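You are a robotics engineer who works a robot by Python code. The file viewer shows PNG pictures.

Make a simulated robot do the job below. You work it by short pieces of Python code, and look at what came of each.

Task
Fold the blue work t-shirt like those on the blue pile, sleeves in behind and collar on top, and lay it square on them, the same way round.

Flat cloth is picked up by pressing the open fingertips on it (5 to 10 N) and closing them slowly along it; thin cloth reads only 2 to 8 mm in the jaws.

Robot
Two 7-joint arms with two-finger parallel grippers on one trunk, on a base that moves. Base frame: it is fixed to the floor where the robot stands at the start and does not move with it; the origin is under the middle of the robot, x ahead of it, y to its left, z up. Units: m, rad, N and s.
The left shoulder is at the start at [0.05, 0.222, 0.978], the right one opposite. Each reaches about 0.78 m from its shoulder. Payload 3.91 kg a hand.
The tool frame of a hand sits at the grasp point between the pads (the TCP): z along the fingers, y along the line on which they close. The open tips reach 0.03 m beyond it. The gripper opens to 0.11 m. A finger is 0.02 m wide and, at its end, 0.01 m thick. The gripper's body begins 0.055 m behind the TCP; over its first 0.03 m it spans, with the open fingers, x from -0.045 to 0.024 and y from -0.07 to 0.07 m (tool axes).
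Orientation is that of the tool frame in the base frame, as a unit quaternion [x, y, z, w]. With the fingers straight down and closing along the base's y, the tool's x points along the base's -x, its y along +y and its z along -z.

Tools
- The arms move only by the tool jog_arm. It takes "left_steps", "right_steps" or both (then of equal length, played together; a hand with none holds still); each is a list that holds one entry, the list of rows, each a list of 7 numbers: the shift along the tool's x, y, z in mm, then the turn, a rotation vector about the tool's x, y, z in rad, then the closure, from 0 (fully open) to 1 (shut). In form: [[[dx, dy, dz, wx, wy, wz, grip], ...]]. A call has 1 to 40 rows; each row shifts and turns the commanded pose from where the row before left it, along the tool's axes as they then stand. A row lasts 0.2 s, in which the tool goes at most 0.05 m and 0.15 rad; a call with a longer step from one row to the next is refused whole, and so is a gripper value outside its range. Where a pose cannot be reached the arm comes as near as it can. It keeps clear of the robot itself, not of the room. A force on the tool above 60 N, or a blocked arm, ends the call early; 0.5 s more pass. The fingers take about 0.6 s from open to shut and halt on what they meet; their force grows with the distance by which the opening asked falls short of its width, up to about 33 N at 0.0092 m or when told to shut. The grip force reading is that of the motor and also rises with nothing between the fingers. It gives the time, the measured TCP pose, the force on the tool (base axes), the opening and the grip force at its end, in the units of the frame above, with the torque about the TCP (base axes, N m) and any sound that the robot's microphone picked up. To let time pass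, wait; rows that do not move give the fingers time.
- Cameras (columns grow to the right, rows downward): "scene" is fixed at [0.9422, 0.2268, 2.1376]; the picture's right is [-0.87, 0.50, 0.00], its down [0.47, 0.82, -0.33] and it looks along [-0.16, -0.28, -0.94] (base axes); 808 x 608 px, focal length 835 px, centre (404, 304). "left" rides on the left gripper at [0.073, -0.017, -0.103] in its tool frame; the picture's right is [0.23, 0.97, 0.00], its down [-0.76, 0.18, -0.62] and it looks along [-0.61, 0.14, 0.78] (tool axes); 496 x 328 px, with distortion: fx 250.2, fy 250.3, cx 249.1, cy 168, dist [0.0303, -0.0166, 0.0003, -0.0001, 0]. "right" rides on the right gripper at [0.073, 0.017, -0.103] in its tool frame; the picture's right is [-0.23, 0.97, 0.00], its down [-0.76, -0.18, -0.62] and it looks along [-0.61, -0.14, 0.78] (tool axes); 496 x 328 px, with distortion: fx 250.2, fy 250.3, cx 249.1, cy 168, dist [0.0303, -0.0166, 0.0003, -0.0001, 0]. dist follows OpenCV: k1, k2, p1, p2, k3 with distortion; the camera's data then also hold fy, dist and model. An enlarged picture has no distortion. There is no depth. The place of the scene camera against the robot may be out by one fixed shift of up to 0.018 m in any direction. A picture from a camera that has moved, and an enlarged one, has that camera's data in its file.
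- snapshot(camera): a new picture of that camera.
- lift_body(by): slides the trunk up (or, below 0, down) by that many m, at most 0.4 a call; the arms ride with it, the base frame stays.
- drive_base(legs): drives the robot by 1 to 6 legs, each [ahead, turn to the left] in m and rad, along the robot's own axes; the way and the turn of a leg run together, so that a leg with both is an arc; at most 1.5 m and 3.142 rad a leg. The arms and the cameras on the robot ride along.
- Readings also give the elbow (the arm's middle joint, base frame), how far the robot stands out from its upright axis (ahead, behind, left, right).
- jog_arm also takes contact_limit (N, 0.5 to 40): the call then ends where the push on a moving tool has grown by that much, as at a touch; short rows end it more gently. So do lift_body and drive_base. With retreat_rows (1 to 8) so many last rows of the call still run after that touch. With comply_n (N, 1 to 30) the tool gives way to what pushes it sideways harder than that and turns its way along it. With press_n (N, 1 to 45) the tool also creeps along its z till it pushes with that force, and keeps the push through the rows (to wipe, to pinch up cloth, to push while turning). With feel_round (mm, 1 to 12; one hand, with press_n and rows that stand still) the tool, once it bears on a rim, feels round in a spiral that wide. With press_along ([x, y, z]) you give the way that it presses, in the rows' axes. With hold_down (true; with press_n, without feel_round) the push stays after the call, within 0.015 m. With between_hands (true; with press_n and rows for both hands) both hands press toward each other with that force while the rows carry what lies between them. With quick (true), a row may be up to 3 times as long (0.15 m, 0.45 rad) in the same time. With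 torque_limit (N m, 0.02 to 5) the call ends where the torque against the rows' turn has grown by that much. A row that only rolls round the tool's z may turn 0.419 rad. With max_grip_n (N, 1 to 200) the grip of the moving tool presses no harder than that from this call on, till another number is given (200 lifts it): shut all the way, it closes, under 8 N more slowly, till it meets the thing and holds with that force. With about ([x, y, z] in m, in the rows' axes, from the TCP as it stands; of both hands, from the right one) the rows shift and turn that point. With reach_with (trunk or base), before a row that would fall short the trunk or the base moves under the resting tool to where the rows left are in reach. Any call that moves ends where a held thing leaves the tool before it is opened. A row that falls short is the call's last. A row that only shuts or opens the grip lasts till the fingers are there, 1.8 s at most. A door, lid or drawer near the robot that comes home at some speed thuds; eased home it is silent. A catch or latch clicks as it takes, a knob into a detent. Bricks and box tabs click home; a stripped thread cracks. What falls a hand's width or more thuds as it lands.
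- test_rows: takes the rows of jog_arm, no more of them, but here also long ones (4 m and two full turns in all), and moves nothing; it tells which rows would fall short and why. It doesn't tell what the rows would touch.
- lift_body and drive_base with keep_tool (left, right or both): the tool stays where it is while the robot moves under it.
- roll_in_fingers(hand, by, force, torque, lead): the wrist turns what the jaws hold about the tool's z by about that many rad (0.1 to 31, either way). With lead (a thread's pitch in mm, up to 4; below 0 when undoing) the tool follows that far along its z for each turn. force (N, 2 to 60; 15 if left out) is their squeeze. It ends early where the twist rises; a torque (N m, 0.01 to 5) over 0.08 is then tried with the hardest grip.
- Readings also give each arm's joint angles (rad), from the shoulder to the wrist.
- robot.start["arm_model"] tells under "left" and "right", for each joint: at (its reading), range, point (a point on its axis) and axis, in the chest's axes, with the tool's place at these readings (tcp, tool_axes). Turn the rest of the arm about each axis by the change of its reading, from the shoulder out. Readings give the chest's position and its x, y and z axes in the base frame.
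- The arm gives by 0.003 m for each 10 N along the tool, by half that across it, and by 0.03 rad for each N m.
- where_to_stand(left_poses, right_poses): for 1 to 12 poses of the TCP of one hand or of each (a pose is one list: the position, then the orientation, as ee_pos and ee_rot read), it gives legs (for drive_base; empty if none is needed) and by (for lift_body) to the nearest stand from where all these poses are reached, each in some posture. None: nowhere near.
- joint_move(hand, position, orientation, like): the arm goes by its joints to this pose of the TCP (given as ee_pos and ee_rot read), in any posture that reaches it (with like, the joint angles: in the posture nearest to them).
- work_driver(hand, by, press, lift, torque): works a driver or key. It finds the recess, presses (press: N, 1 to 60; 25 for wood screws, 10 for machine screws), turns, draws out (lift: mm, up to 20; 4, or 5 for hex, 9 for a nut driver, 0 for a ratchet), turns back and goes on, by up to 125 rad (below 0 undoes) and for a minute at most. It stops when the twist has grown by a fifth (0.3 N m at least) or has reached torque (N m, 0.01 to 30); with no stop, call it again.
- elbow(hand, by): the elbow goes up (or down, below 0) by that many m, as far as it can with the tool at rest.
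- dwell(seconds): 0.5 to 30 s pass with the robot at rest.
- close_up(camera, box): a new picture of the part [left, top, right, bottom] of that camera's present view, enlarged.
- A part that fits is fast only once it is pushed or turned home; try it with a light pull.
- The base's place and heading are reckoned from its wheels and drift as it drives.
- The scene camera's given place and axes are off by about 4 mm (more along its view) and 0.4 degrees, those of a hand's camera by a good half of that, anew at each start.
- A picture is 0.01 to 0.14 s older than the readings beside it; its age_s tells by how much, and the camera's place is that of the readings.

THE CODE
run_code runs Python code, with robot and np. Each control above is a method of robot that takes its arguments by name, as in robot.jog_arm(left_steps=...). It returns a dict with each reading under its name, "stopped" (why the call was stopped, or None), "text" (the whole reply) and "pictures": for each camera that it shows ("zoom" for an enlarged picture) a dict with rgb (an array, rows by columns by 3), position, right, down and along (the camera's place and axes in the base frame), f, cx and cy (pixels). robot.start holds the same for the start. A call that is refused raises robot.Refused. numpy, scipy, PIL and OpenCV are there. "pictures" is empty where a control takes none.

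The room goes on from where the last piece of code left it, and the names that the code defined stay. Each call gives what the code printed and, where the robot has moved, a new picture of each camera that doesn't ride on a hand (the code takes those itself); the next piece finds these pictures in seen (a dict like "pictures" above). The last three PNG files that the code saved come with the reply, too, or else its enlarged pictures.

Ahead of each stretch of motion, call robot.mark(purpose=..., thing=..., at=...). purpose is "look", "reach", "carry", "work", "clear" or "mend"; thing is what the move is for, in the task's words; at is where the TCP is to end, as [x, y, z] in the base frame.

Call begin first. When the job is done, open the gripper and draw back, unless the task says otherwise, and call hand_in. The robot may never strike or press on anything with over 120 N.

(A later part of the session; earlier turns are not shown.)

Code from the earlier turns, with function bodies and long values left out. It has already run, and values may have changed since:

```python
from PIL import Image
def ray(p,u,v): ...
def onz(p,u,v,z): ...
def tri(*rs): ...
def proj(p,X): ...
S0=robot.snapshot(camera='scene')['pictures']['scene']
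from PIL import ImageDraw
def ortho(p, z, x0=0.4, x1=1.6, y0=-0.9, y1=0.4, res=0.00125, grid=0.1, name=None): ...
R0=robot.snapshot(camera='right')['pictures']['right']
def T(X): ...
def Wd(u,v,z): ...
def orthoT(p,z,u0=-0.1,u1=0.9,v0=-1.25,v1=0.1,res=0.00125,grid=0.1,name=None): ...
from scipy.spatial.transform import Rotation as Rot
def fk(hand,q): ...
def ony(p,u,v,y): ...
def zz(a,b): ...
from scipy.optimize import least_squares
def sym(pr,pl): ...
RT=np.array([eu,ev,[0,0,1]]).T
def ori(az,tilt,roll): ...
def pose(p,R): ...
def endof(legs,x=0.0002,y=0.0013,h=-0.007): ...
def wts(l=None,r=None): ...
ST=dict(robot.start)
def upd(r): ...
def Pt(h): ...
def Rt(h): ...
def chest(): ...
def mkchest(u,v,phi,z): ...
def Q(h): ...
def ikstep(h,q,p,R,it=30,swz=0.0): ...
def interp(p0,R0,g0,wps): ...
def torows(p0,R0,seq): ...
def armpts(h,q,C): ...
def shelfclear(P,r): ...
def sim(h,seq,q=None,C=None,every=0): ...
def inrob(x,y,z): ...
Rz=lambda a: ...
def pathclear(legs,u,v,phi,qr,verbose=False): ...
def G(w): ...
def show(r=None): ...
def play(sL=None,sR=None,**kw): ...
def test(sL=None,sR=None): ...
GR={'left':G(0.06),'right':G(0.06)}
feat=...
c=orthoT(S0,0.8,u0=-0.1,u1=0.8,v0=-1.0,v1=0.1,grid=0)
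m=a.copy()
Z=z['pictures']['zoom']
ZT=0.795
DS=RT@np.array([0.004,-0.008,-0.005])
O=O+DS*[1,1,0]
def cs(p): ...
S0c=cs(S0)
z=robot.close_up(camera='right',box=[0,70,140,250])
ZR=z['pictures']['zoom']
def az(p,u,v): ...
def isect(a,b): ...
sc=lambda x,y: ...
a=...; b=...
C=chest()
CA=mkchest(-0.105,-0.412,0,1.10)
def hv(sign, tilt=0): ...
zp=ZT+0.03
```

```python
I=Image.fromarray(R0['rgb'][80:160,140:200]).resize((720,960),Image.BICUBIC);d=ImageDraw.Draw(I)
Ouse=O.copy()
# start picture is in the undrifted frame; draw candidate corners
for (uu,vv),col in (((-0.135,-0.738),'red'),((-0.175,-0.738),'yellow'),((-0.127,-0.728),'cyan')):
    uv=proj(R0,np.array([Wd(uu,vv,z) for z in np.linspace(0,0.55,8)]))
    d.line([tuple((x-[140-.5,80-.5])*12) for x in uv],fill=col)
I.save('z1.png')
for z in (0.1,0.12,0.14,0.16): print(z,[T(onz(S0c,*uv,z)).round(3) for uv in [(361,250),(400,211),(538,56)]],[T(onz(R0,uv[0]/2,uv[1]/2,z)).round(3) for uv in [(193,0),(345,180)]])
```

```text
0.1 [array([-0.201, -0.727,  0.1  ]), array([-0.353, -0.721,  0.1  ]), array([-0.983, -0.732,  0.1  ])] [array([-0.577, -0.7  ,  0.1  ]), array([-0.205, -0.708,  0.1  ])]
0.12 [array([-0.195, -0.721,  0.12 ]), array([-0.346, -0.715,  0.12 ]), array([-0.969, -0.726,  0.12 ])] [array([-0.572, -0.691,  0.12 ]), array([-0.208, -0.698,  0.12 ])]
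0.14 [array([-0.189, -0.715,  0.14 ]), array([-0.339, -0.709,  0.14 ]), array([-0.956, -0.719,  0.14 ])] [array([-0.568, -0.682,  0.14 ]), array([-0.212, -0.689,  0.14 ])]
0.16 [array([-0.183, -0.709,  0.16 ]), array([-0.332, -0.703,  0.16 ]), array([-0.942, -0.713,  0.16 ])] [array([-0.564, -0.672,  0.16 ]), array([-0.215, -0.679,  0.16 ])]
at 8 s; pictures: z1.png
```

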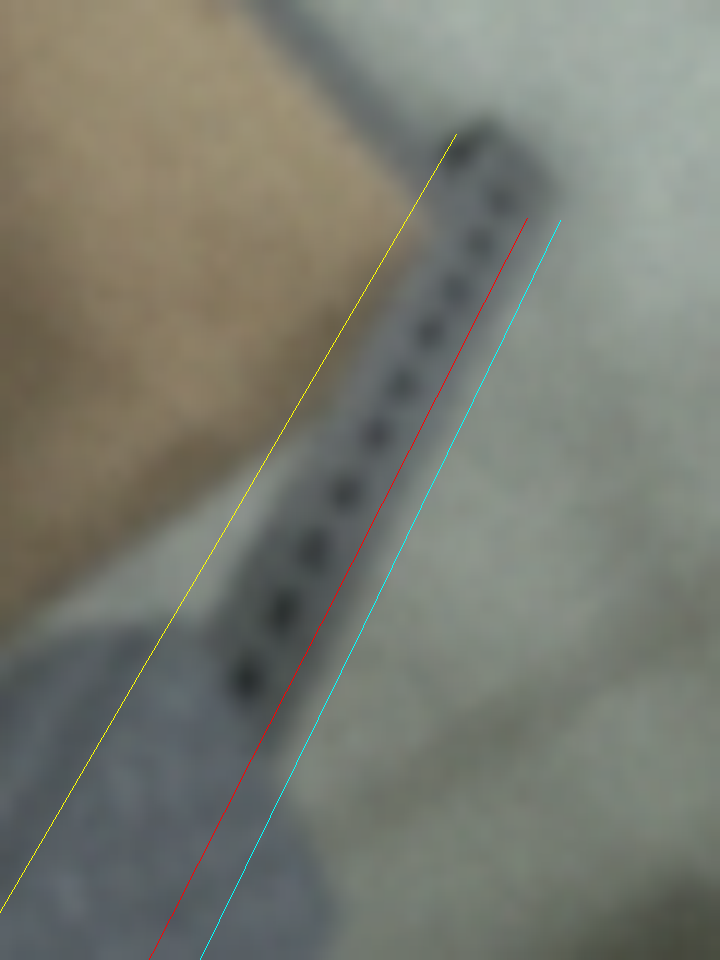

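```python
print(T(onz(R0,185.75,94.9,0)).round(3))
SH=[-0.122,-0.718]
C=chest();ph=np.degrees(np.arctan2(C[1][1,0],C[1][0,0]));ax0=T([*ST['robot x, y, heading'][:2],0]);print(ax0,ph)
for s1,s2 in ((0.0,0.172),(0.06,0.115),(0.09,0.088),(0.12,0.06)):
    legs=[[s1,0],[s2,np.radians(2-ph)]]
    print(s1,s2,np.round(pathclear(legs,ax0[0],ax0[1],ph,Q('right')),3))
def hv(sign,tilt=0,side=0):
    R=np.array([[0,sign,0],[sign,0,0],[0,0,-1.]]).T
    return Rot.from_euler('y',-tilt,degrees=True).as_matrix()@Rot.from_euler('x',side,degrees=True).as_matrix()@R
print(hv(1,0,-18)[:,2])
for cz in (1.08,1.13):
  CA=mkchest(-0.098,-0.385,2,cz)
  for h,sg,vv,sd in (('left',-1,-0.115,0),('right',1,-0.73,-18)):
    pp,RR,_,_=fk(h,Q(h));p0=CA[0]+CA[1]@pp;R0_=CA[1]@RR
    s=interp(p0,R0_,0,[((0.248,vv,0.9),hv(sg,0,sd),0,10),((0.248,vv,zp),None,0,5),((0.46,vv,1.075),None,0,10),((0.21,vv,zp+0.01),hv(sg,18,sd),0,10),((0.21,vv,0.92),hv(sg,5,sd),0,5),((0.475,vv,0.9),hv(sg,0,sd),0,5),((0.475,vv,zp),None,0,5),((0.24,vv,1.06),None,0,10),((0.46,vv,zp+0.005),hv(sg,-8,sd),0,10)])
    print(cz,h,sim(h,s,Q(h),CA,every=5 if cz>1.1 else 0)[1])
```

```text
[-0.139 -0.72  -0.   ]
[-0.26635327 -0.33211148  0.        ] -25.164143794383794
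0.0 0.172 [ 0.033 -0.099 -0.366  2.   ]
0.06 0.115 [ 0.032 -0.1   -0.38   2.   ]
0.09 0.088 [ 0.032 -0.099 -0.388  2.   ]
0.12 0.06 [ 0.028 -0.1   -0.395  2.   ]
[ 0.         -0.30901699 -0.95105652]
1.08 left [0.018 0.033 0.432 0.162]
1.08 right [0.017 0.028 0.042 0.153]
   4 [ 0.289 -0.092  1.026] q [ 2.41  0.99 -2.32  1.95 -1.18  1.42 -0.83] elb [0.06 0.08 1.25] err 0.000 0.00
   9 [ 0.248 -0.115  0.9  ] q [ 2.19  1.   -2.46  2.17 -1.48  1.11 -0.6 ] elb [0.09 0.09 1.22] err 0.000 0.00
   14 [ 0.248 -0.115  0.825] q [ 1.97  0.92 -2.51  2.09 -1.66  0.92 -0.52] elb [0.12 0.07 1.19] err 0.000 0.00
   19 [ 0.354 -0.115  0.95 ] q [ 2.12  0.78 -2.31  1.72 -1.22  1.21 -0.88] elb [0.13 0.04 1.23] err 0.000 0.00
   24 [ 0.46  -0.115  1.075] q [ 2.09  0.47 -2.16  0.98 -1.01  1.56 -1.23] elb [ 0.18 -0.03  1.26] err 0.000 0.00
   29 [ 0.335 -0.115  0.955] q [ 2.23  0.88 -2.37  1.94 -1.4   1.1  -0.72] elb [0.1  0.07 1.24] err 0.000 0.00
   34 [ 0.21  -0.115  0.835] q [ 1.93  1.2  -2.51  2.43 -2.32  1.01 -0.16] elb [0.05 0.12 1.16] err 0.000 0.00
   39 [ 0.21  -0.115  0.92 ] q [ 2.24  1.19 -2.4   2.38 -1.63  1.23 -0.49] elb [0.04 0.11 1.19] err 0.000 0.00
   44 [ 0.475 -0.115  0.9  ] q [ 1.76  0.47 -2.16  0.99 -1.13  1.26 -1.2 ] elb [ 0.21 -0.03  1.17] err 0.000 0.00
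   49 [ 0.475 -0.115  0.825] q [ 1.6   0.42 -2.18  0.9  -1.15  1.14 -1.23] elb [ 0.22 -0.04  1.13] err 0.000 0.00
   54 [ 0.358 -0.115  0.943] q [ 2.07  0.79 -2.26  1.7  -1.25  1.22 -0.87] elb [0.14 0.05 1.22] err 0.000 0.00
   59 [ 0.24  -0.115  1.06 ] q [ 2.5   1.06 -2.21  2.12 -1.12  1.54 -0.7 ] elb [0.04 0.09 1.25] err 0.000 0.00
   64 [ 0.35  -0.115  0.945] q [ 2.07  0.77 -2.27  1.68 -1.19  1.28 -0.9 ] elb [0.14 0.04 1.23] err 0.000 0.00
   69 [ 0.46  -0.115  0.83 ] q [ 1.59  0.37 -2.19  0.79 -1.06  1.3  -1.3 ] elb [ 0.22 -0.06  1.12] err 0.000 0.00
1.13 left [0.    0.    0.432 0.165]
   4 [ 0.315 -0.539  1.026] q [ 2.47  0.44 -2.42  1.91 -0.97  1.2  -0.98] elb [ 0.15 -0.71  1.34] err 0.000 0.00
   9 [ 0.248 -0.73   0.9  ] q [ 2.24  1.19 -2.54  2.21 -1.75  1.43 -0.58] elb [ 0.07 -0.87  1.19] err 0.000 0.00
   14 [ 0.248 -0.73   0.825] q [ 1.98  1.1  -2.54  2.12 -1.91  1.24 -0.47] elb [ 0.11 -0.86  1.17] err 0.000 0.00
   19 [ 0.354 -0.73   0.95 ] q [ 2.16  0.94 -2.36  1.78 -1.53  1.43 -0.82] elb [ 0.13 -0.83  1.22] err 0.000 0.00
   24 [ 0.46  -0.73   1.075] q [ 2.14  0.61 -2.23  1.1  -1.32  1.64 -1.22] elb [ 0.18 -0.76  1.26] err 0.000 0.00
   29 [ 0.335 -0.73   0.955] q [ 2.26  1.06 -2.41  1.99 -1.69  1.38 -0.67] elb [ 0.1  -0.85  1.22] err 0.000 0.00
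   34 [ 0.21  -0.73   0.835] q [ 1.93  1.43 -2.54  2.44 -2.46  1.34 -0.27] elb [ 0.02 -0.9   1.13] err 0.000 0.00
   39 [ 0.21 -0.73  0.92] q [ 2.19  1.44 -2.35  2.42 -1.89  1.62 -0.56] elb [ 0.02 -0.9   1.15] err 0.000 0.00
   44 [ 0.475 -0.73   0.9  ] q [ 1.78  0.62 -2.2   1.09 -1.46  1.35 -1.11] elb [ 0.21 -0.76  1.17] err 0.000 0.00
   49 [ 0.475 -0.73   0.825] q [ 1.62  0.57 -2.21  0.99 -1.48  1.22 -1.1 ] elb [ 0.22 -0.74  1.13] err 0.000 0.00
   54 [ 0.358 -0.73   0.943] q [ 2.09  0.95 -2.29  1.76 -1.57  1.46 -0.82] elb [ 0.13 -0.83  1.21] err 0.000 0.00
   59 [ 0.24 -0.73  1.06] q [ 2.52  1.25 -2.21  2.17 -1.41  1.89 -0.73] elb [ 0.04 -0.88  1.21] err 0.000 0.00
   64 [ 0.35  -0.73   0.945] q [ 2.1   0.93 -2.3   1.74 -1.51  1.5  -0.86] elb [ 0.14 -0.83  1.21] err 0.000 0.00
   69 [ 0.46 -0.73  0.83] q [ 1.62  0.52 -2.24  0.91 -1.38  1.34 -1.2 ] elb [ 0.23 -0.73  1.13] err 0.000 0.00
1.13 right [0.    0.001 0.047 0.156]
at 8 s; pictures: none, as the robot has not moved
```

```python
zz=lambda a,b:np.array([808-(808-a)*0.3947,100+b*0.3947])
def symc(pr,pl,cam):
    f=lambda x:np.r_[proj(cam,[x[0],-x[1],x[2]])[0]-pr,proj(cam,[x[0],x[1],x[2]])[0]-pl]
    s=least_squares(f,[0.1,0.1,0.6]);return s.x.round(3),s.fun.round(1)
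for cam in (S0,S0c):
    print(symc(zz(722,288),zz(776,352),cam), symc(zz(750,153),zz(808,228),cam), [ony(cam,*zz(a,b),0.0).round(3) for a,b in [(722,275),(748,322),(790,205)]])
x,y,h=ST['robot x, y, heading']
def wts(l=None,r=None):
    kw={}
    if l: kw['left_poses']=[pose(*x) for x in l]
    if r: kw['right_poses']=[pose(*x) for x in r]
    a=robot.where_to_stand(**kw)
    return (tuple(map(float,endof(a['legs'],*ST['robot x, y, heading']))) if a['legs'] is not None else None),a['by']
for z in (0.83,1.0,1.1):
  for u in (0.38,0.42,0.45,0.48,0.51):
    print(z,u,wts(l=[((u,-0.2,z),ori(0,0,0))],r=[((u,-0.6,z),ori(0,0,0))]))
```

```text
(array([-0.073,  0.033,  0.595]), array([ 0.4, -0.3, -0.4,  0.3])) (array([0.122, 0.029, 0.996]), array([-0.3,  0.3,  0.3, -0.3])) [array([ 0.081, -0.   ,  0.836]), array([-0.076,  0.   ,  0.587]), array([0.08 , 0.   , 0.936])]
(array([-0.039,  0.032,  0.632]), array([ 0.4, -0.3, -0.4,  0.3])) (array([0.15 , 0.028, 1.022]), array([-0.3,  0.3,  0.3, -0.3])) [array([0.11 , 0.   , 0.866]), array([-0.042,  0.   ,  0.624]), array([0.109, 0.   , 0.964])]
0.83 0.38 ((-0.131, -0.396, 4.7), 0.0)
0.83 0.42 ((-0.099, -0.328, -10.3), -0.1)
0.83 0.45 ((-0.099, -0.328, -10.3), -0.1)
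0.83 0.48 (None, None)
0.83 0.51 (None, None)
1.0 0.38 ((-0.131, -0.396, 4.7), 0.2)
1.0 0.42 ((-0.131, -0.396, 4.7), 0.2)
1.0 0.45 ((-0.131, -0.396, 4.7), 0.2)
1.0 0.48 (None, None)
1.0 0.51 (None, None)
1.1 0.38 ((-0.131, -0.396, 4.7), 0.2)
1.1 0.42 ((-0.131, -0.396, 4.7), 0.2)
1.1 0.45 (None, None)
1.1 0.48 (None, None)
1.1 0.51 (None, None)
at 8 s; pictures: scene
```

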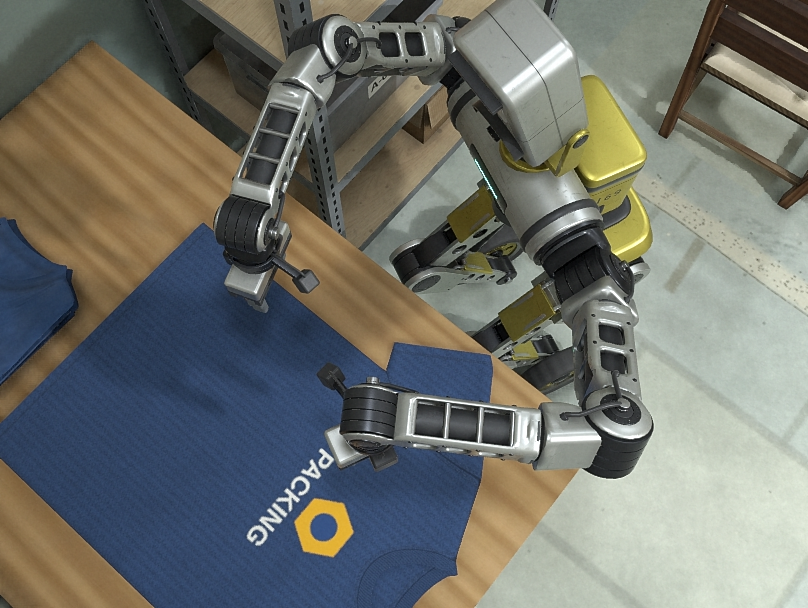

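```python
legs=[[0.085,0.0],[0.068,float(np.radians(3-ph))]]
print(np.round(pathclear(legs,ax0[0],ax0[1],ph,Q('right'),True),3))
CA=mkchest(-0.123,-0.381,3,1.11)
for h,sg,vv,sd in (('left',-1,-0.115,0),('right',1,-0.73,-18)):
    pp,RR,_,_=fk(h,Q(h));p0=CA[0]+CA[1]@pp;R0_=CA[1]@RR
    s=interp(p0,R0_,0,[((0.248,vv,0.9),hv(sg,0,sd),0,10),((0.248,vv,zp),None,0,5),((0.45,vv,1.075),None,0,10),((0.20,vv,zp+0.01),hv(sg,15,sd),0,10),((0.20,vv,0.92),hv(sg,5,sd),0,5),((0.465,vv,0.9),hv(sg,0,sd),0,5),((0.465,vv,zp),None,0,5),((0.23,vv,1.06),None,0,10),((0.45,vv,zp+0.005),hv(sg,-6,sd),0,10)])
    print(h,sim(h,s,Q(h),CA)[1])
robot.mark(purpose='reach',thing='blue work t-shirt',at=list(map(float,Wd(0.36,-0.34,1.13))))
r=upd(robot.lift_body(by=0.13));show(r)
p=robot.snapshot(camera='right')['pictures']['right'];R2=p
r=upd(robot.drive_base(legs=legs));show(r)
for c in ('left','right'):
    p=robot.snapshot(camera=c)['pictures'][c]
    globals()[c[0].upper()+'3']=p
    Image.fromarray(p['rgb']).resize((992,656),Image.LANCZOS).save(c+'.png')
```

```text
-0.189 -0.368 -25.2 0.032
   -0.123 -0.381 3.0 0.032
[ 0.032 -0.123 -0.381  3.   ]
left [0.    0.    0.434 0.165]
right [0.    0.    0.027 0.156]
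stopped: None
left [ 0.2614 -0.2496  1.1293] z [ 0.  0. -1.] x [-0.43 -0.91 -0.  ] w 0.06 gf 0.1 F [ 1.4 -1.9  1.1] elb [ 0.088 -0.024  1.27 ] q [ 2.5   0.83 -2.22  1.53 -1.    1.7  -1.03]
right [ 0.1787 -0.5213  1.1293] z [-0.  0. -1.] x [-0.34  0.94  0.  ] w 0.0602 gf 0.1 F [-0.3  1.   1.3] elb [-0.089 -0.626  1.29 ] q [ 2.27 -0.05 -2.06  0.96 -0.72  1.62 -1.5 ]
chest [-0.264 -0.335  1.107] -25.2 out [0.54, 0.29, 0.5, 0.29] t 10.3
stopped: None
left [ 0.3021 -0.0625  1.1299] z [ 0. -0. -1.] x [ 0.05 -1.    0.  ] w 0.06 gf 0.0 F [0.4 0.9 2. ] elb [0.043 0.056 1.27 ] q [ 2.5   0.83 -2.22  1.53 -1.    1.7  -1.03]
right [ 0.3564 -0.3402  1.1302] z [-0. -0. -1.] x [-0.74  0.67 -0.  ] w 0.0602 gf 0.0 F [-0.7  1.1 -0.1] elb [ 0.169 -0.557  1.29 ] q [ 2.27 -0.06 -2.06  0.96 -0.72  1.62 -1.5 ]
chest [-0.122 -0.384  1.107] 2.8 out [0.54, 0.29, 0.5, 0.29] t 12.9
at 13 s; pictures: scene, left.png, right.png
```

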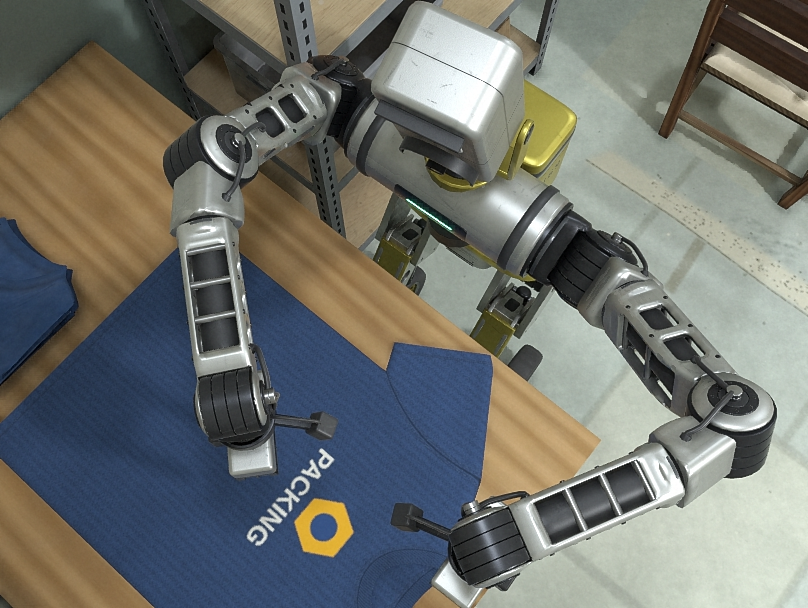

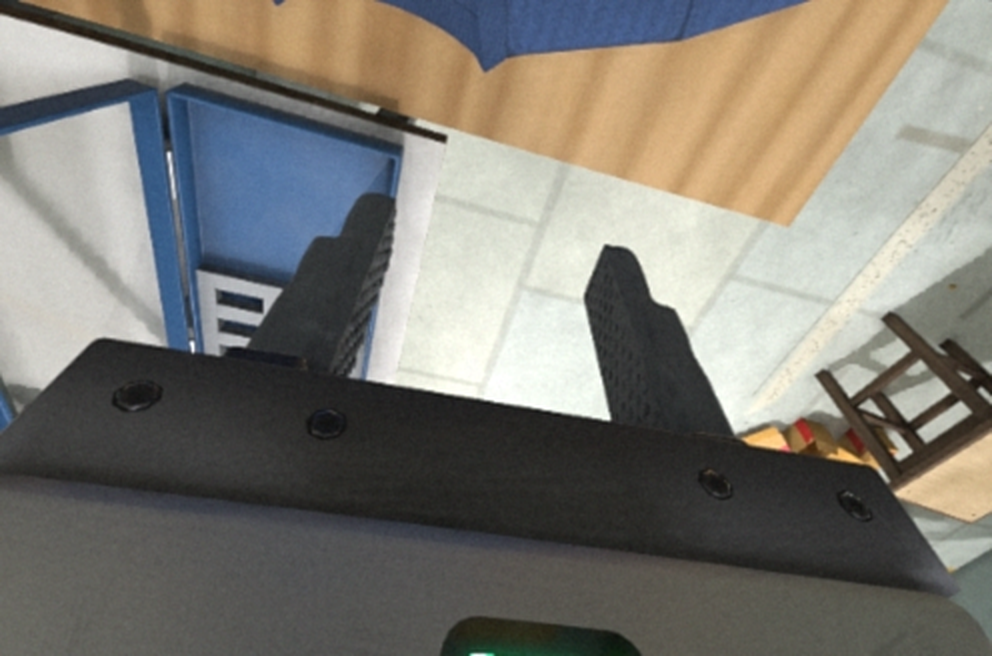

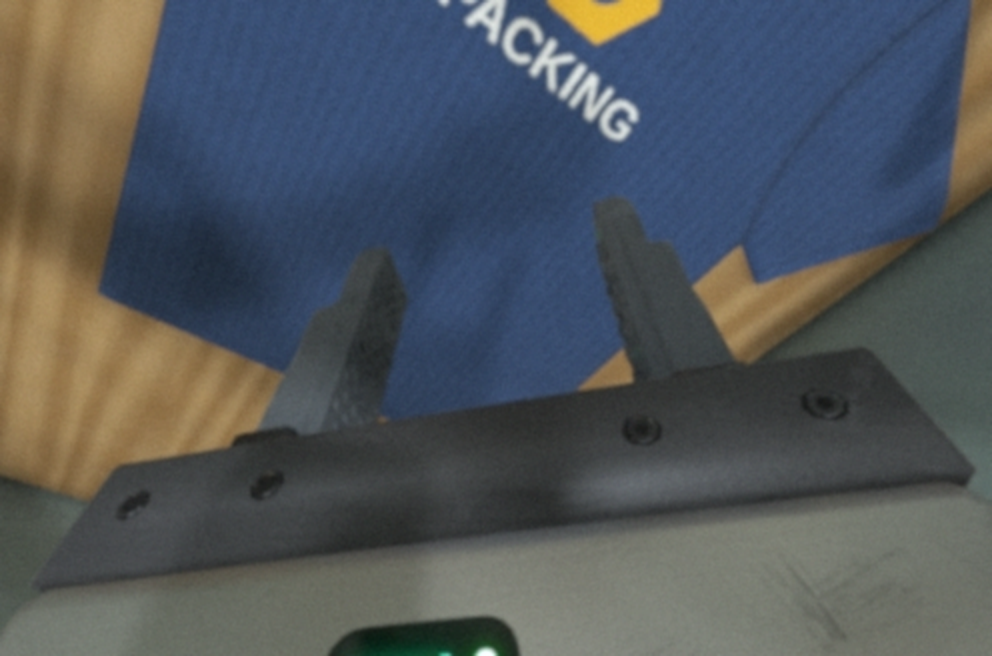

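```python
def camat(h,p,R):
    s=1 if h=='right' else -1
    ref=R3 if h=='right' else L3
    Rb=RT@R
    return dict(ref,position=Wd(*p)+Rb@CAM[h][0],right=Rb@CAM[h][1],down=Rb@CAM[h][2],along=Rb@CAM[h][3])
CAM={}
for h,p in (('left',L3),('right',R3)):
    Rb=RT@Rt(h);CAM[h]=[Rb.T@(p['position']-np.array(ST[h+'_ee_pos'])),Rb.T@p['right'],Rb.T@p['down'],Rb.T@p['along']]
pile=np.array([Wd(u,v,0.82) for u,v in [(0.35,-0.805),(0.35,-1.085),(0.70,-1.085),(0.70,-0.805)]])
for p,yaw,sd in [((0.28,-0.68,1.05),25,-18),((0.29,-0.66,1.06),20,-18),((0.28,-0.70,1.04),15,-18),((0.30,-0.68,1.08),20,-18)]:
    print(p,yaw,(2*proj(camat('right',p,Rz(yaw)@hv(1,0,sd)),pile)).round().tolist())
for f,(a,b) in [(R3,((101,292),(0.136,-0.755))),(R3,((741,246),(0.64,-0.335))),(R3,((938,231),(0.774,-0.22))),(L3,((792,226),(0,0))),(L3,((486,71),(0.309,-0.048)))]:
    print(T(onz(f,a[0]/2-.25,a[1]/2-.25,ZT)).round(3),b)
```

```text
(0.28, -0.68, 1.05) 25 [[534.0, 172.0], [470.0, 365.0], [728.0, 379.0], [915.0, 224.0]]
(0.29, -0.66, 1.06) 20 [[530.0, 179.0], [489.0, 365.0], [751.0, 367.0], [926.0, 202.0]]
(0.28, -0.7, 1.04) 15 [[573.0, 143.0], [532.0, 359.0], [825.0, 348.0], [1048.0, 140.0]]
(0.3, -0.68, 1.08) 20 [[519.0, 139.0], [482.0, 342.0], [747.0, 346.0], [923.0, 167.0]]
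[ 0.139 -0.754  0.795] (0.136, -0.755)
[ 0.64  -0.34   0.795] (0.64, -0.335)
[ 0.779 -0.225  0.795] (0.774, -0.22)
[-0.002 -0.004  0.795] (0, 0)
[ 0.31  -0.052  0.795] (0.309, -0.048)
at 13 s; pictures: none, as the robot has not moved
```

```python
def go(h,wps): return interp(Pt(h),Rt(h),GR[h],wps)
def snap(c,name=None,scale=2):
    p=robot.snapshot(camera=c)['pictures'][c]
    if c=='scene': p=cs(p)
    if name: Image.fromarray(p['rgb']).resize((p['rgb'].shape[1]*scale,p['rgb'].shape[0]*scale),Image.LANCZOS).save(name)
    return p
sR=go('right',[((0.28,-0.70,1.06),Rz(26)@hv(1,0,-18),None,11)])
sL=go('left',[((0.265,-0.10,1.0),hv(-1),None,11)])
print(sim('right',sR,every=4)[1],sim('left',sL)[1]);test(sL,sR)
robot.mark(purpose='reach',thing='blue work t-shirt',at=list(map(float,Wd(0.248,-0.73,zp))))
r=play(sL,sR)
R4=snap('right','right.png');L4=snap('left')
_=orthoT(R4,0.82,u0=0.2,u1=0.85,v0=-1.25,v1=-0.6,res=0.0008,grid=0.05,name='o.png')
```

```text
3 [ 0.329 -0.471  1.105] q [ 2.45  0.33 -2.19  1.54 -0.84  1.46 -1.33] elb [ 0.13 -0.67  1.32] err 0.000 0.00
   7 [ 0.301 -0.602  1.079] q [ 2.63  0.65 -2.41  1.88 -1.04  1.43 -1.25] elb [ 0.08 -0.77  1.31] err 0.000 0.00
   10 [ 0.28 -0.7   1.06] q [ 2.75  0.94 -2.54  2.02 -1.3   1.53 -1.23] elb [ 0.04 -0.83  1.27] err 0.000 0.00
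[0.    0.    0.045 0.242] [0.    0.    0.431 0.242]
test: every row is in reach
stopped: None
left [ 0.2654 -0.0995  0.9999] z [ 0.  0. -1.] x [-0. -1. -0.] w 0.06 gf 0.1 F [1.6 0.6 1.6] elb [0.046 0.088 1.213] q [ 2.28  0.99 -2.16  1.95 -1.23  1.46 -0.8 ]
right [ 0.28   -0.6996  1.0592] z [ 0.13 -0.28 -0.95] x [-0.42  0.85 -0.31] w 0.0602 gf 0.1 F [-0.5  0.3  0.7] elb [ 0.051 -0.851  1.229] q [ 2.54  1.07 -2.26  2.02 -1.4   1.7  -1.2 ]
chest [-0.122 -0.384  1.107] 2.8 out [0.46, 0.29, 0.54, 0.55] t 15.6
at 16 s; pictures: scene, right.png, o.png
```

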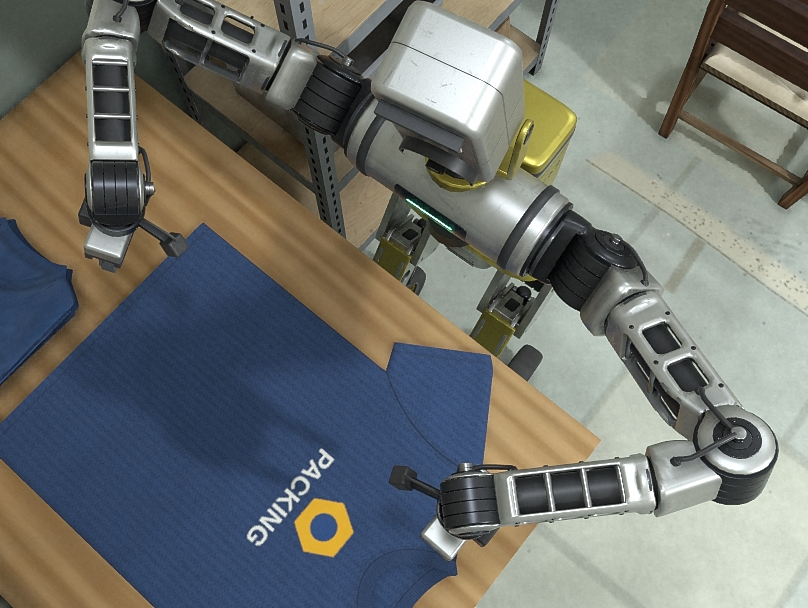

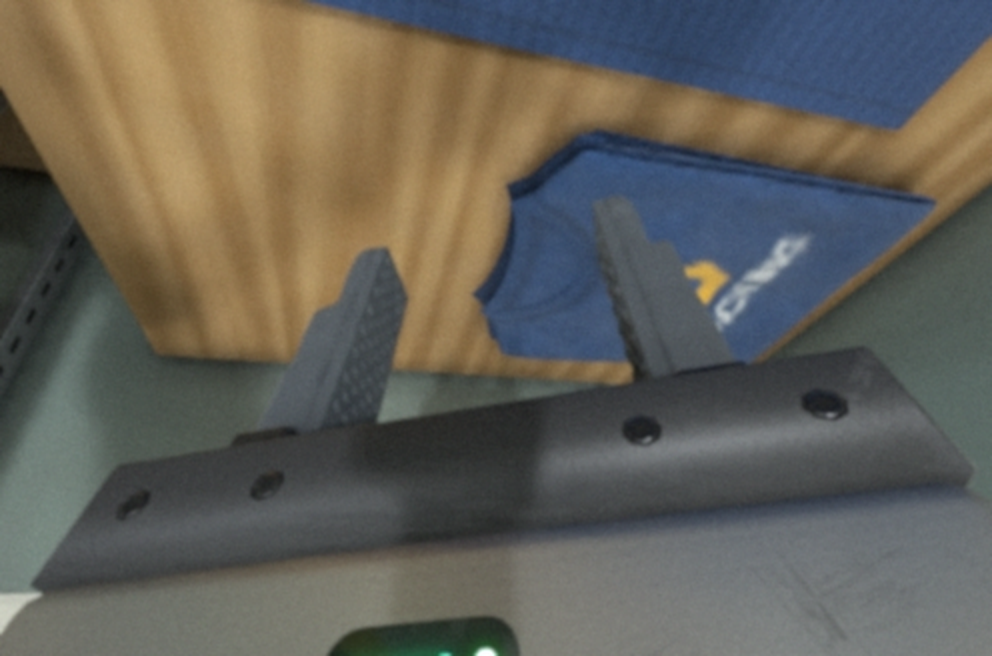

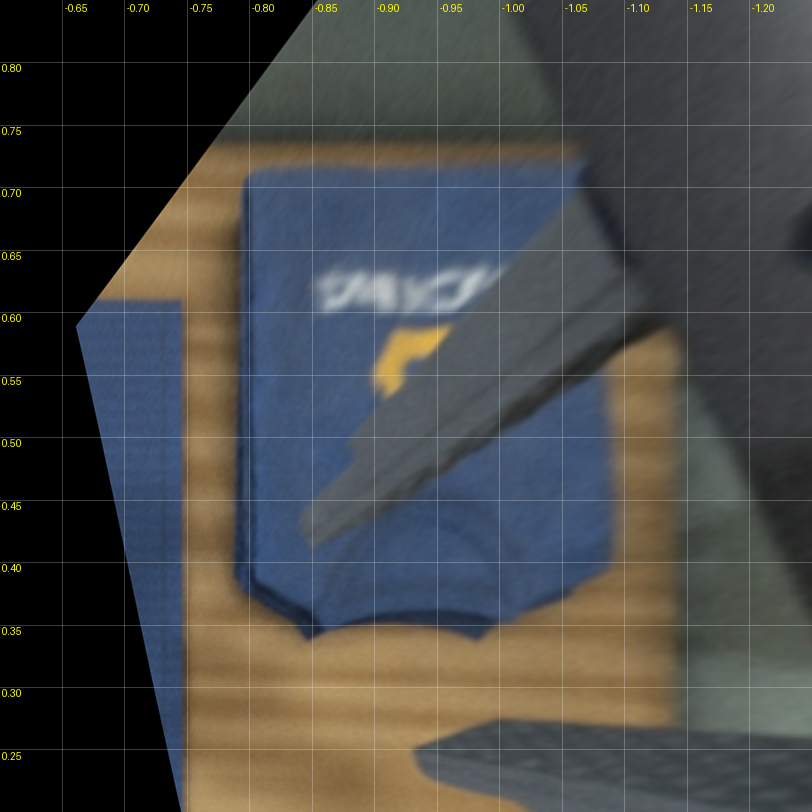

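```python
ZP=robot.close_up(camera='right',box=[225,50,475,200])['pictures']['zoom']
Image.fromarray(ZP['rgb']).resize((1488,984),Image.LANCZOS).save('z1.png')
ZS=cs(robot.close_up(camera='scene',box=[0,205,180,340])['pictures']['zoom'])
Image.fromarray(ZS['rgb']).save('z2.png')
```

```text
at 16 s; pictures: z1.png, z2.png
```

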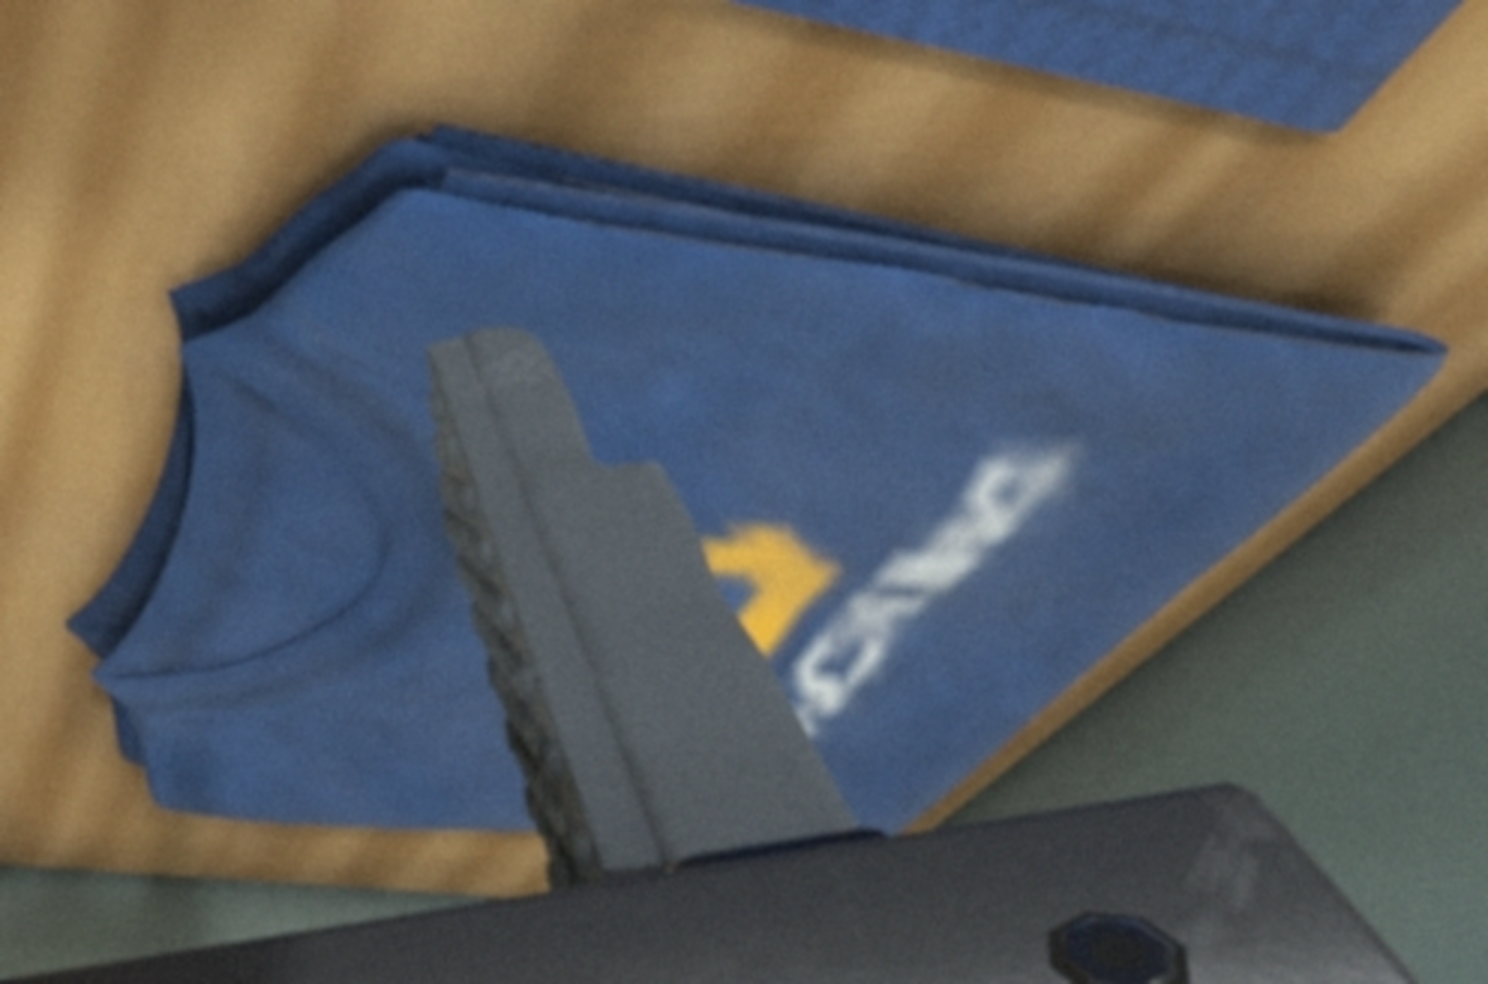

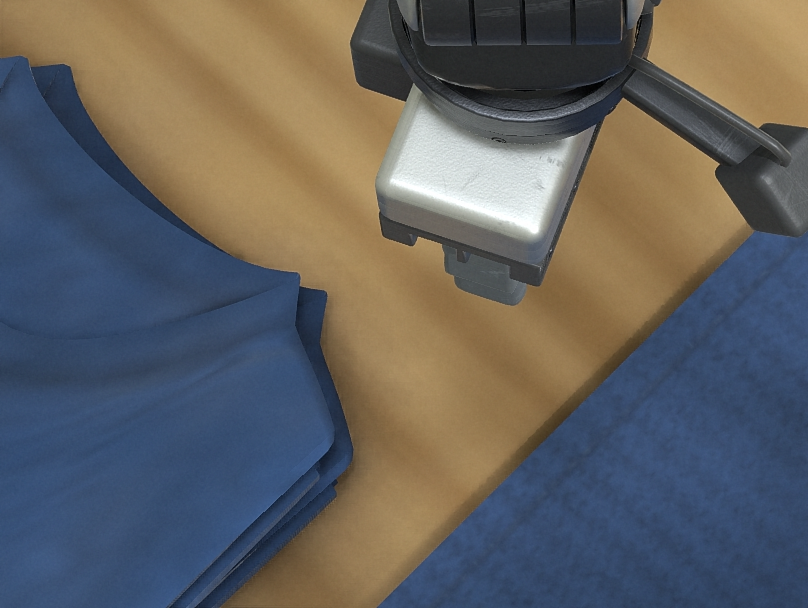

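```python
f3=lambda x,y:((x+.5)/3-.5,(y+.5)/3-.5)
for n,a,b in [('top collar L',(183,345),(299,273)),('top collar R',(93,675),(28,57)),('low collar L',(170,292),(326,291)),('low collar R',(66,626),(70,66)),('top shoulder L',(410,190),(333,438)),('low sh',(400,143),(353,456))]:
    x,e=tri(ray(ZP,*f3(*a)),ray(ZS,*b));print(n,T(x).round(3),np.round(e,4))
for z in (0.82,0.83):
    print(z,[T(onz(ZP,*f3(*a),z)).round(3).tolist() for a in [(410,190),(900,280),(1445,352),(1200,600),(905,832),(158,805),(520,832),(442,175)]])
print('hem corner',T(onz(ZP,*f3(1335,131),ZT)).round(3),'table far',T(onz(ZP,*f3(1200,640),ZT)).round(3),'table end',T(onz(ZP,*f3(300,882),ZT)).round(3))
```

```text
top collar L [ 0.347 -0.867  0.816] [0.0006 0.0006]
top collar R [ 0.352 -1.011  0.822] [0.0001 0.0001]
low collar L [ 0.344 -0.866  0.796] [0.0003 0.0003]
low collar R [ 0.344 -1.01   0.802] [0.0005 0.0005]
top shoulder L [ 0.383 -0.8    0.831] [0.001 0.001]
low sh [ 0.383 -0.799  0.814] [0.0007 0.0007]
0.82 [[0.388, -0.806, 0.82], [0.53, -0.807, 0.82], [0.711, -0.799, 0.82], [0.732, -0.91, 0.82], [0.73, -1.072, 0.82], [0.397, -1.094, 0.82], [0.556, -1.095, 0.82], [0.395, -0.8, 0.82]]
0.83 [[0.384, -0.799, 0.83], [0.521, -0.8, 0.83], [0.696, -0.793, 0.83], [0.716, -0.9, 0.83], [0.715, -1.057, 0.83], [0.392, -1.079, 0.83], [0.546, -1.079, 0.83], [0.39, -0.794, 0.83]]
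hem corner [ 0.639 -0.757  0.795] table far [ 0.791 -0.957  0.795] table end [ 0.493 -1.192  0.795]
at 16 s; pictures: none, as the robot has not moved
```

```python
VL,VR=-0.120,-0.727
sR=go('right',[((0.25,-0.722,0.90),hv(1,0,-18),None,6),((0.246,VR+0.003,0.842),None,None,4)])
sL=go('left',[((0.249,VL+0.003,0.89),hv(-1),None,6),((0.246,VL,0.84),None,None,4)])
print(sim('right',sR)[1],sim('left',sL)[1]);test(sL,sR)
robot.mark(purpose='reach',thing='blue work t-shirt',at=list(map(float,Wd(0.246,VR,zp))))
r=play(sL,sR)
Lp=snap('left','left.png');Rp=snap('right','right.png')
```

```text
[0.    0.    0.048 0.173] [0.    0.    0.431 0.18 ]
test: every row is in reach
stopped: None
left [ 0.2449 -0.1211  0.8396] z [-0. -0. -1.] x [ 0. -1.  0.] w 0.06 gf 0.0 F [ 0.7 -0.3  3. ] elb [0.08  0.087 1.144] q [ 1.86  0.98 -2.19  2.05 -1.6   1.16 -0.59]
right [ 0.2456 -0.7236  0.8422] z [-0.   -0.31 -0.95] x [ 0.    0.95 -0.31] w 0.0602 gf 0.1 F [-1.1  1.6  1.1] elb [ 0.07  -0.87   1.125] q [ 1.84  1.21 -2.18  2.11 -1.86  1.48 -0.59]
chest [-0.122 -0.384  1.104] 2.8 out [0.44, 0.29, 0.53, 0.56] t 18.0
at 18 s; pictures: scene, left.png, right.png
```

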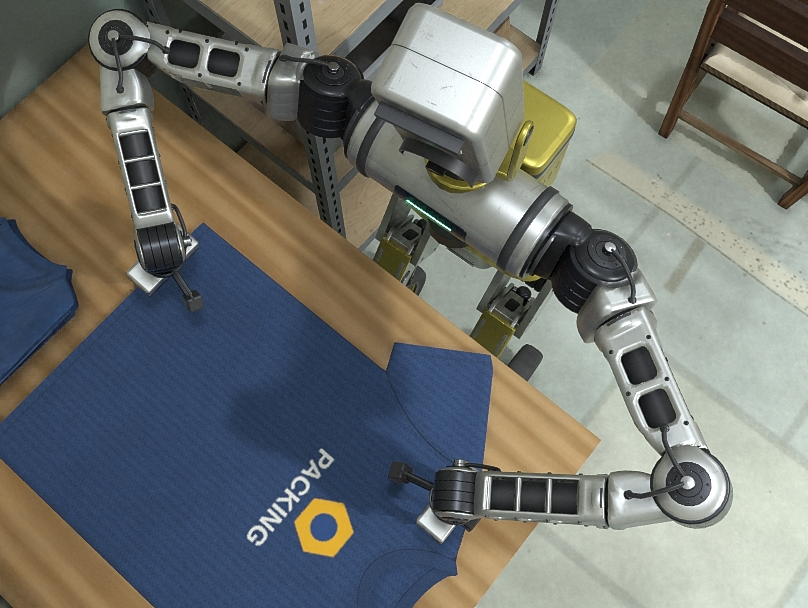

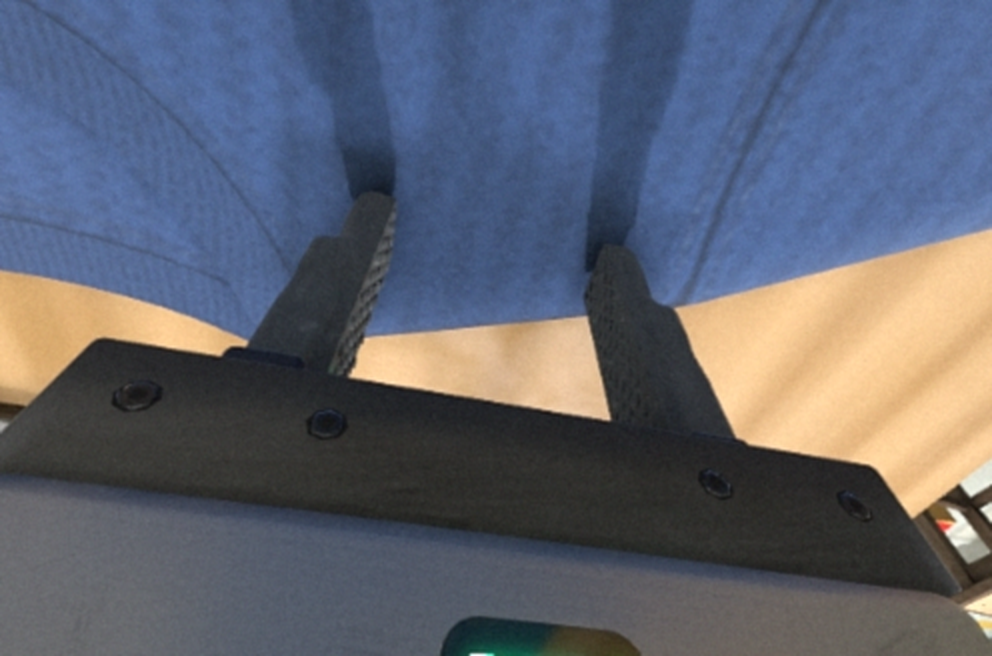

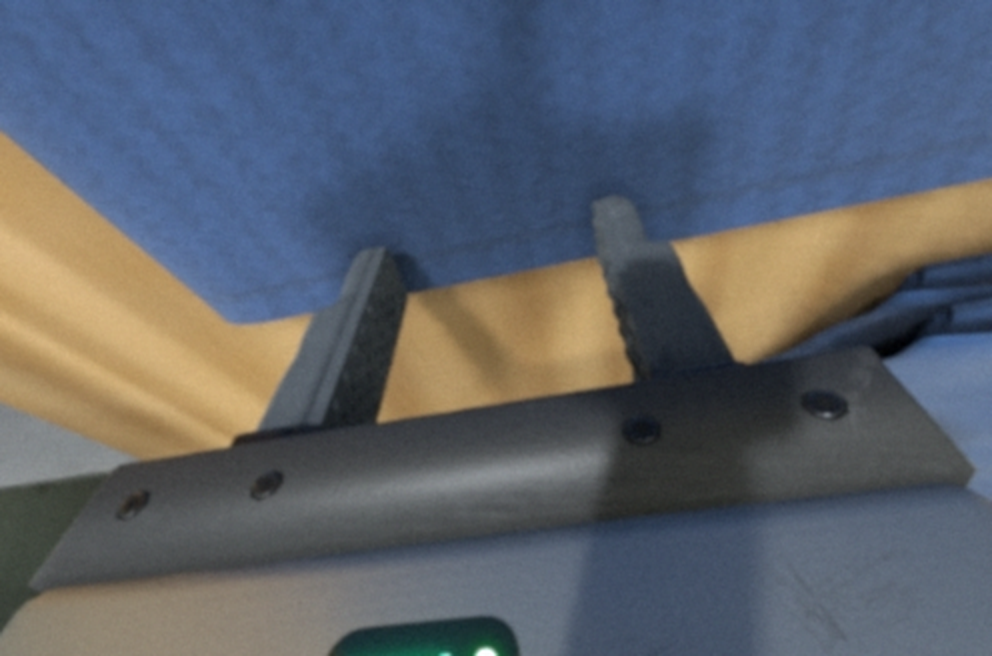

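```python
def pinchrows(g0,nwait=8,nclose=12,nhold=2):
    gs=[g0]*nwait+list(np.linspace(g0,1,nclose+1)[1:])+[1.0]*nhold
    return [[[0,0,0,0,0,0,float(g)] for g in gs]]
robot.mark(purpose='reach',thing='blue work t-shirt',at=list(map(float,Wd(0.246,VR,zp))))
r=upd(robot.jog_arm(left_steps=pinchrows(GR['left']),right_steps=pinchrows(GR['right']),press_n=7));show(r)
GR={'left':1.0,'right':1.0}
print([l for l in r['text'].split('\n') if not l.startswith(('left_','right_','chest'))])
Lp=snap('left','left.png');Rp=snap('right','right.png')
```

```text
stopped: None
left [ 0.2456 -0.1207  0.8329] z [ 0. -0. -1.] x [-0. -1.  0.] w 0.0077 gf 5.8 F [ 1.6 -0.9  7.1] elb [0.081 0.087 1.139] q [ 1.83  0.98 -2.18  2.04 -1.62  1.15 -0.59]
right [ 0.2463 -0.7269  0.8338] z [ 0.01 -0.31 -0.95] x [ 0.01  0.95 -0.31] w 0.0071 gf 9.6 F [0.6 1.6 6.5] elb [ 0.07  -0.871  1.121] q [ 1.81  1.22 -2.18  2.1  -1.89  1.45 -0.59]
chest [-0.123 -0.384  1.104] 2.8 out [0.44, 0.29, 0.53, 0.56] t 37.3
['time_s: 37.3', "left joints allow a turn about the tool's z of: [2.269, -3.491]", "right joints allow a turn about the tool's z of: [3.665, -2.443]", 'trunk travel left (down, up): [-0.349, 0.133]', 'robot x, y, heading: [0.5778, -0.23, 0.412]', 'stands out: [0.44, 0.29, 0.53, 0.56]']
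at 37 s; pictures: scene, left.png, right.png
```

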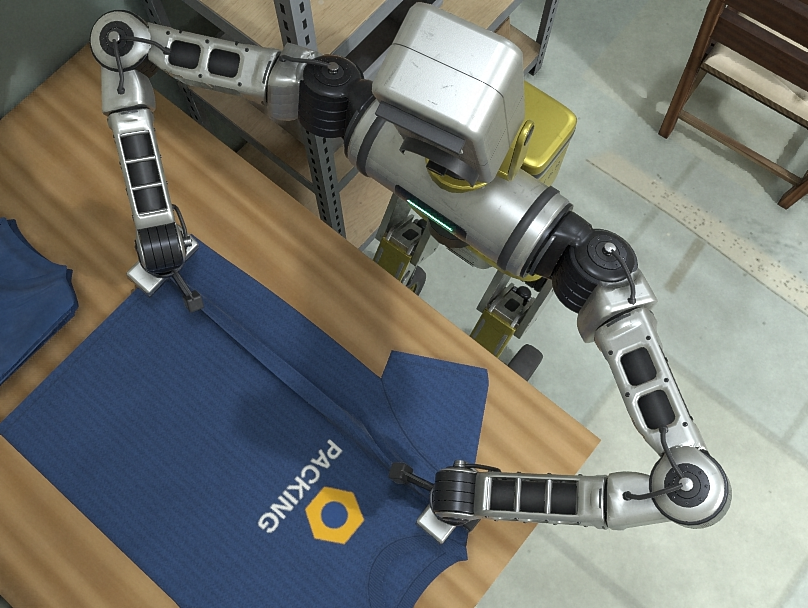

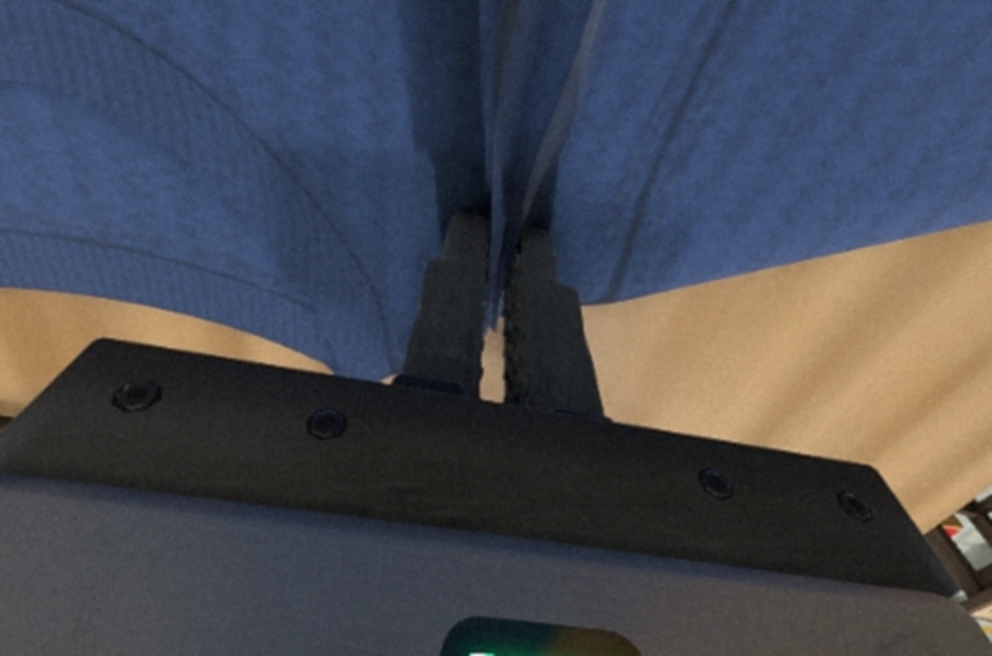

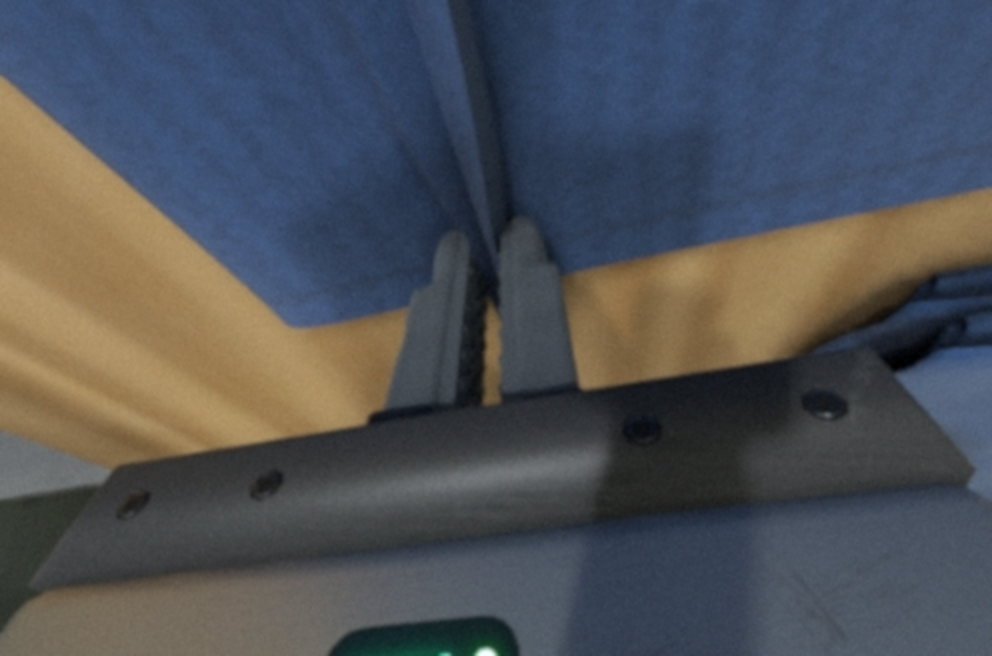

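```python
vl,vr=Pt('left')[1]+0.001,Pt('right')[1]-0.001
def both(path,sdL=0,sdR=-18):
    # path: (u,z,tilt,n[,grip])
    sL=go('left',[((a[0],vl,a[1]),hv(-1,a[2],sdL),a[4] if len(a)>4 else None,a[3]) for a in path])
    sR=go('right',[((a[0],vr,a[1]+0.001),hv(1,a[2],sdR),a[4] if len(a)>4 else None,a[3]) for a in path])
    return sL,sR
sL,sR=both([(0.252,0.85,0,2),(0.29,0.92,0,4),(0.42,1.07,0,8),(0.44,1.088,0,2)])
print(sim('right',sR)[1],sim('left',sL)[1]);test(sL,sR)
robot.mark(purpose='work',thing='blue work t-shirt',at=list(map(float,Wd(0.44,vr,1.088))))
r=play(sL,sR)
Lp=snap('left','left.png');Rp=snap('right','right.png')
```

```text
[0.    0.    0.052 0.173] [0.    0.    0.431 0.181]
test: every row is in reach
stopped: None
left [ 0.4402 -0.1195  1.0842] z [-0. -0. -1.] x [-0. -1.  0.] w 0.0075 gf 5.2 F [-0.4 -0.8  0.2] elb [ 0.168 -0.042  1.221] q [ 2.01  0.42 -1.91  0.84 -1.17  1.73 -1.23]
right [ 0.4418 -0.7283  1.083 ] z [-0.01 -0.31 -0.95] x [-0.    0.95 -0.31] w 0.0071 gf 8.9 F [-1.3  2.1  0. ] elb [ 0.173 -0.756  1.212] q [ 2.03  0.64 -1.9   1.   -1.54  1.84 -1.26]
chest [-0.122 -0.384  1.108] 2.8 out [0.63, 0.29, 0.39, 0.45] t 41.1
at 42 s; pictures: scene, left.png, right.png
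```

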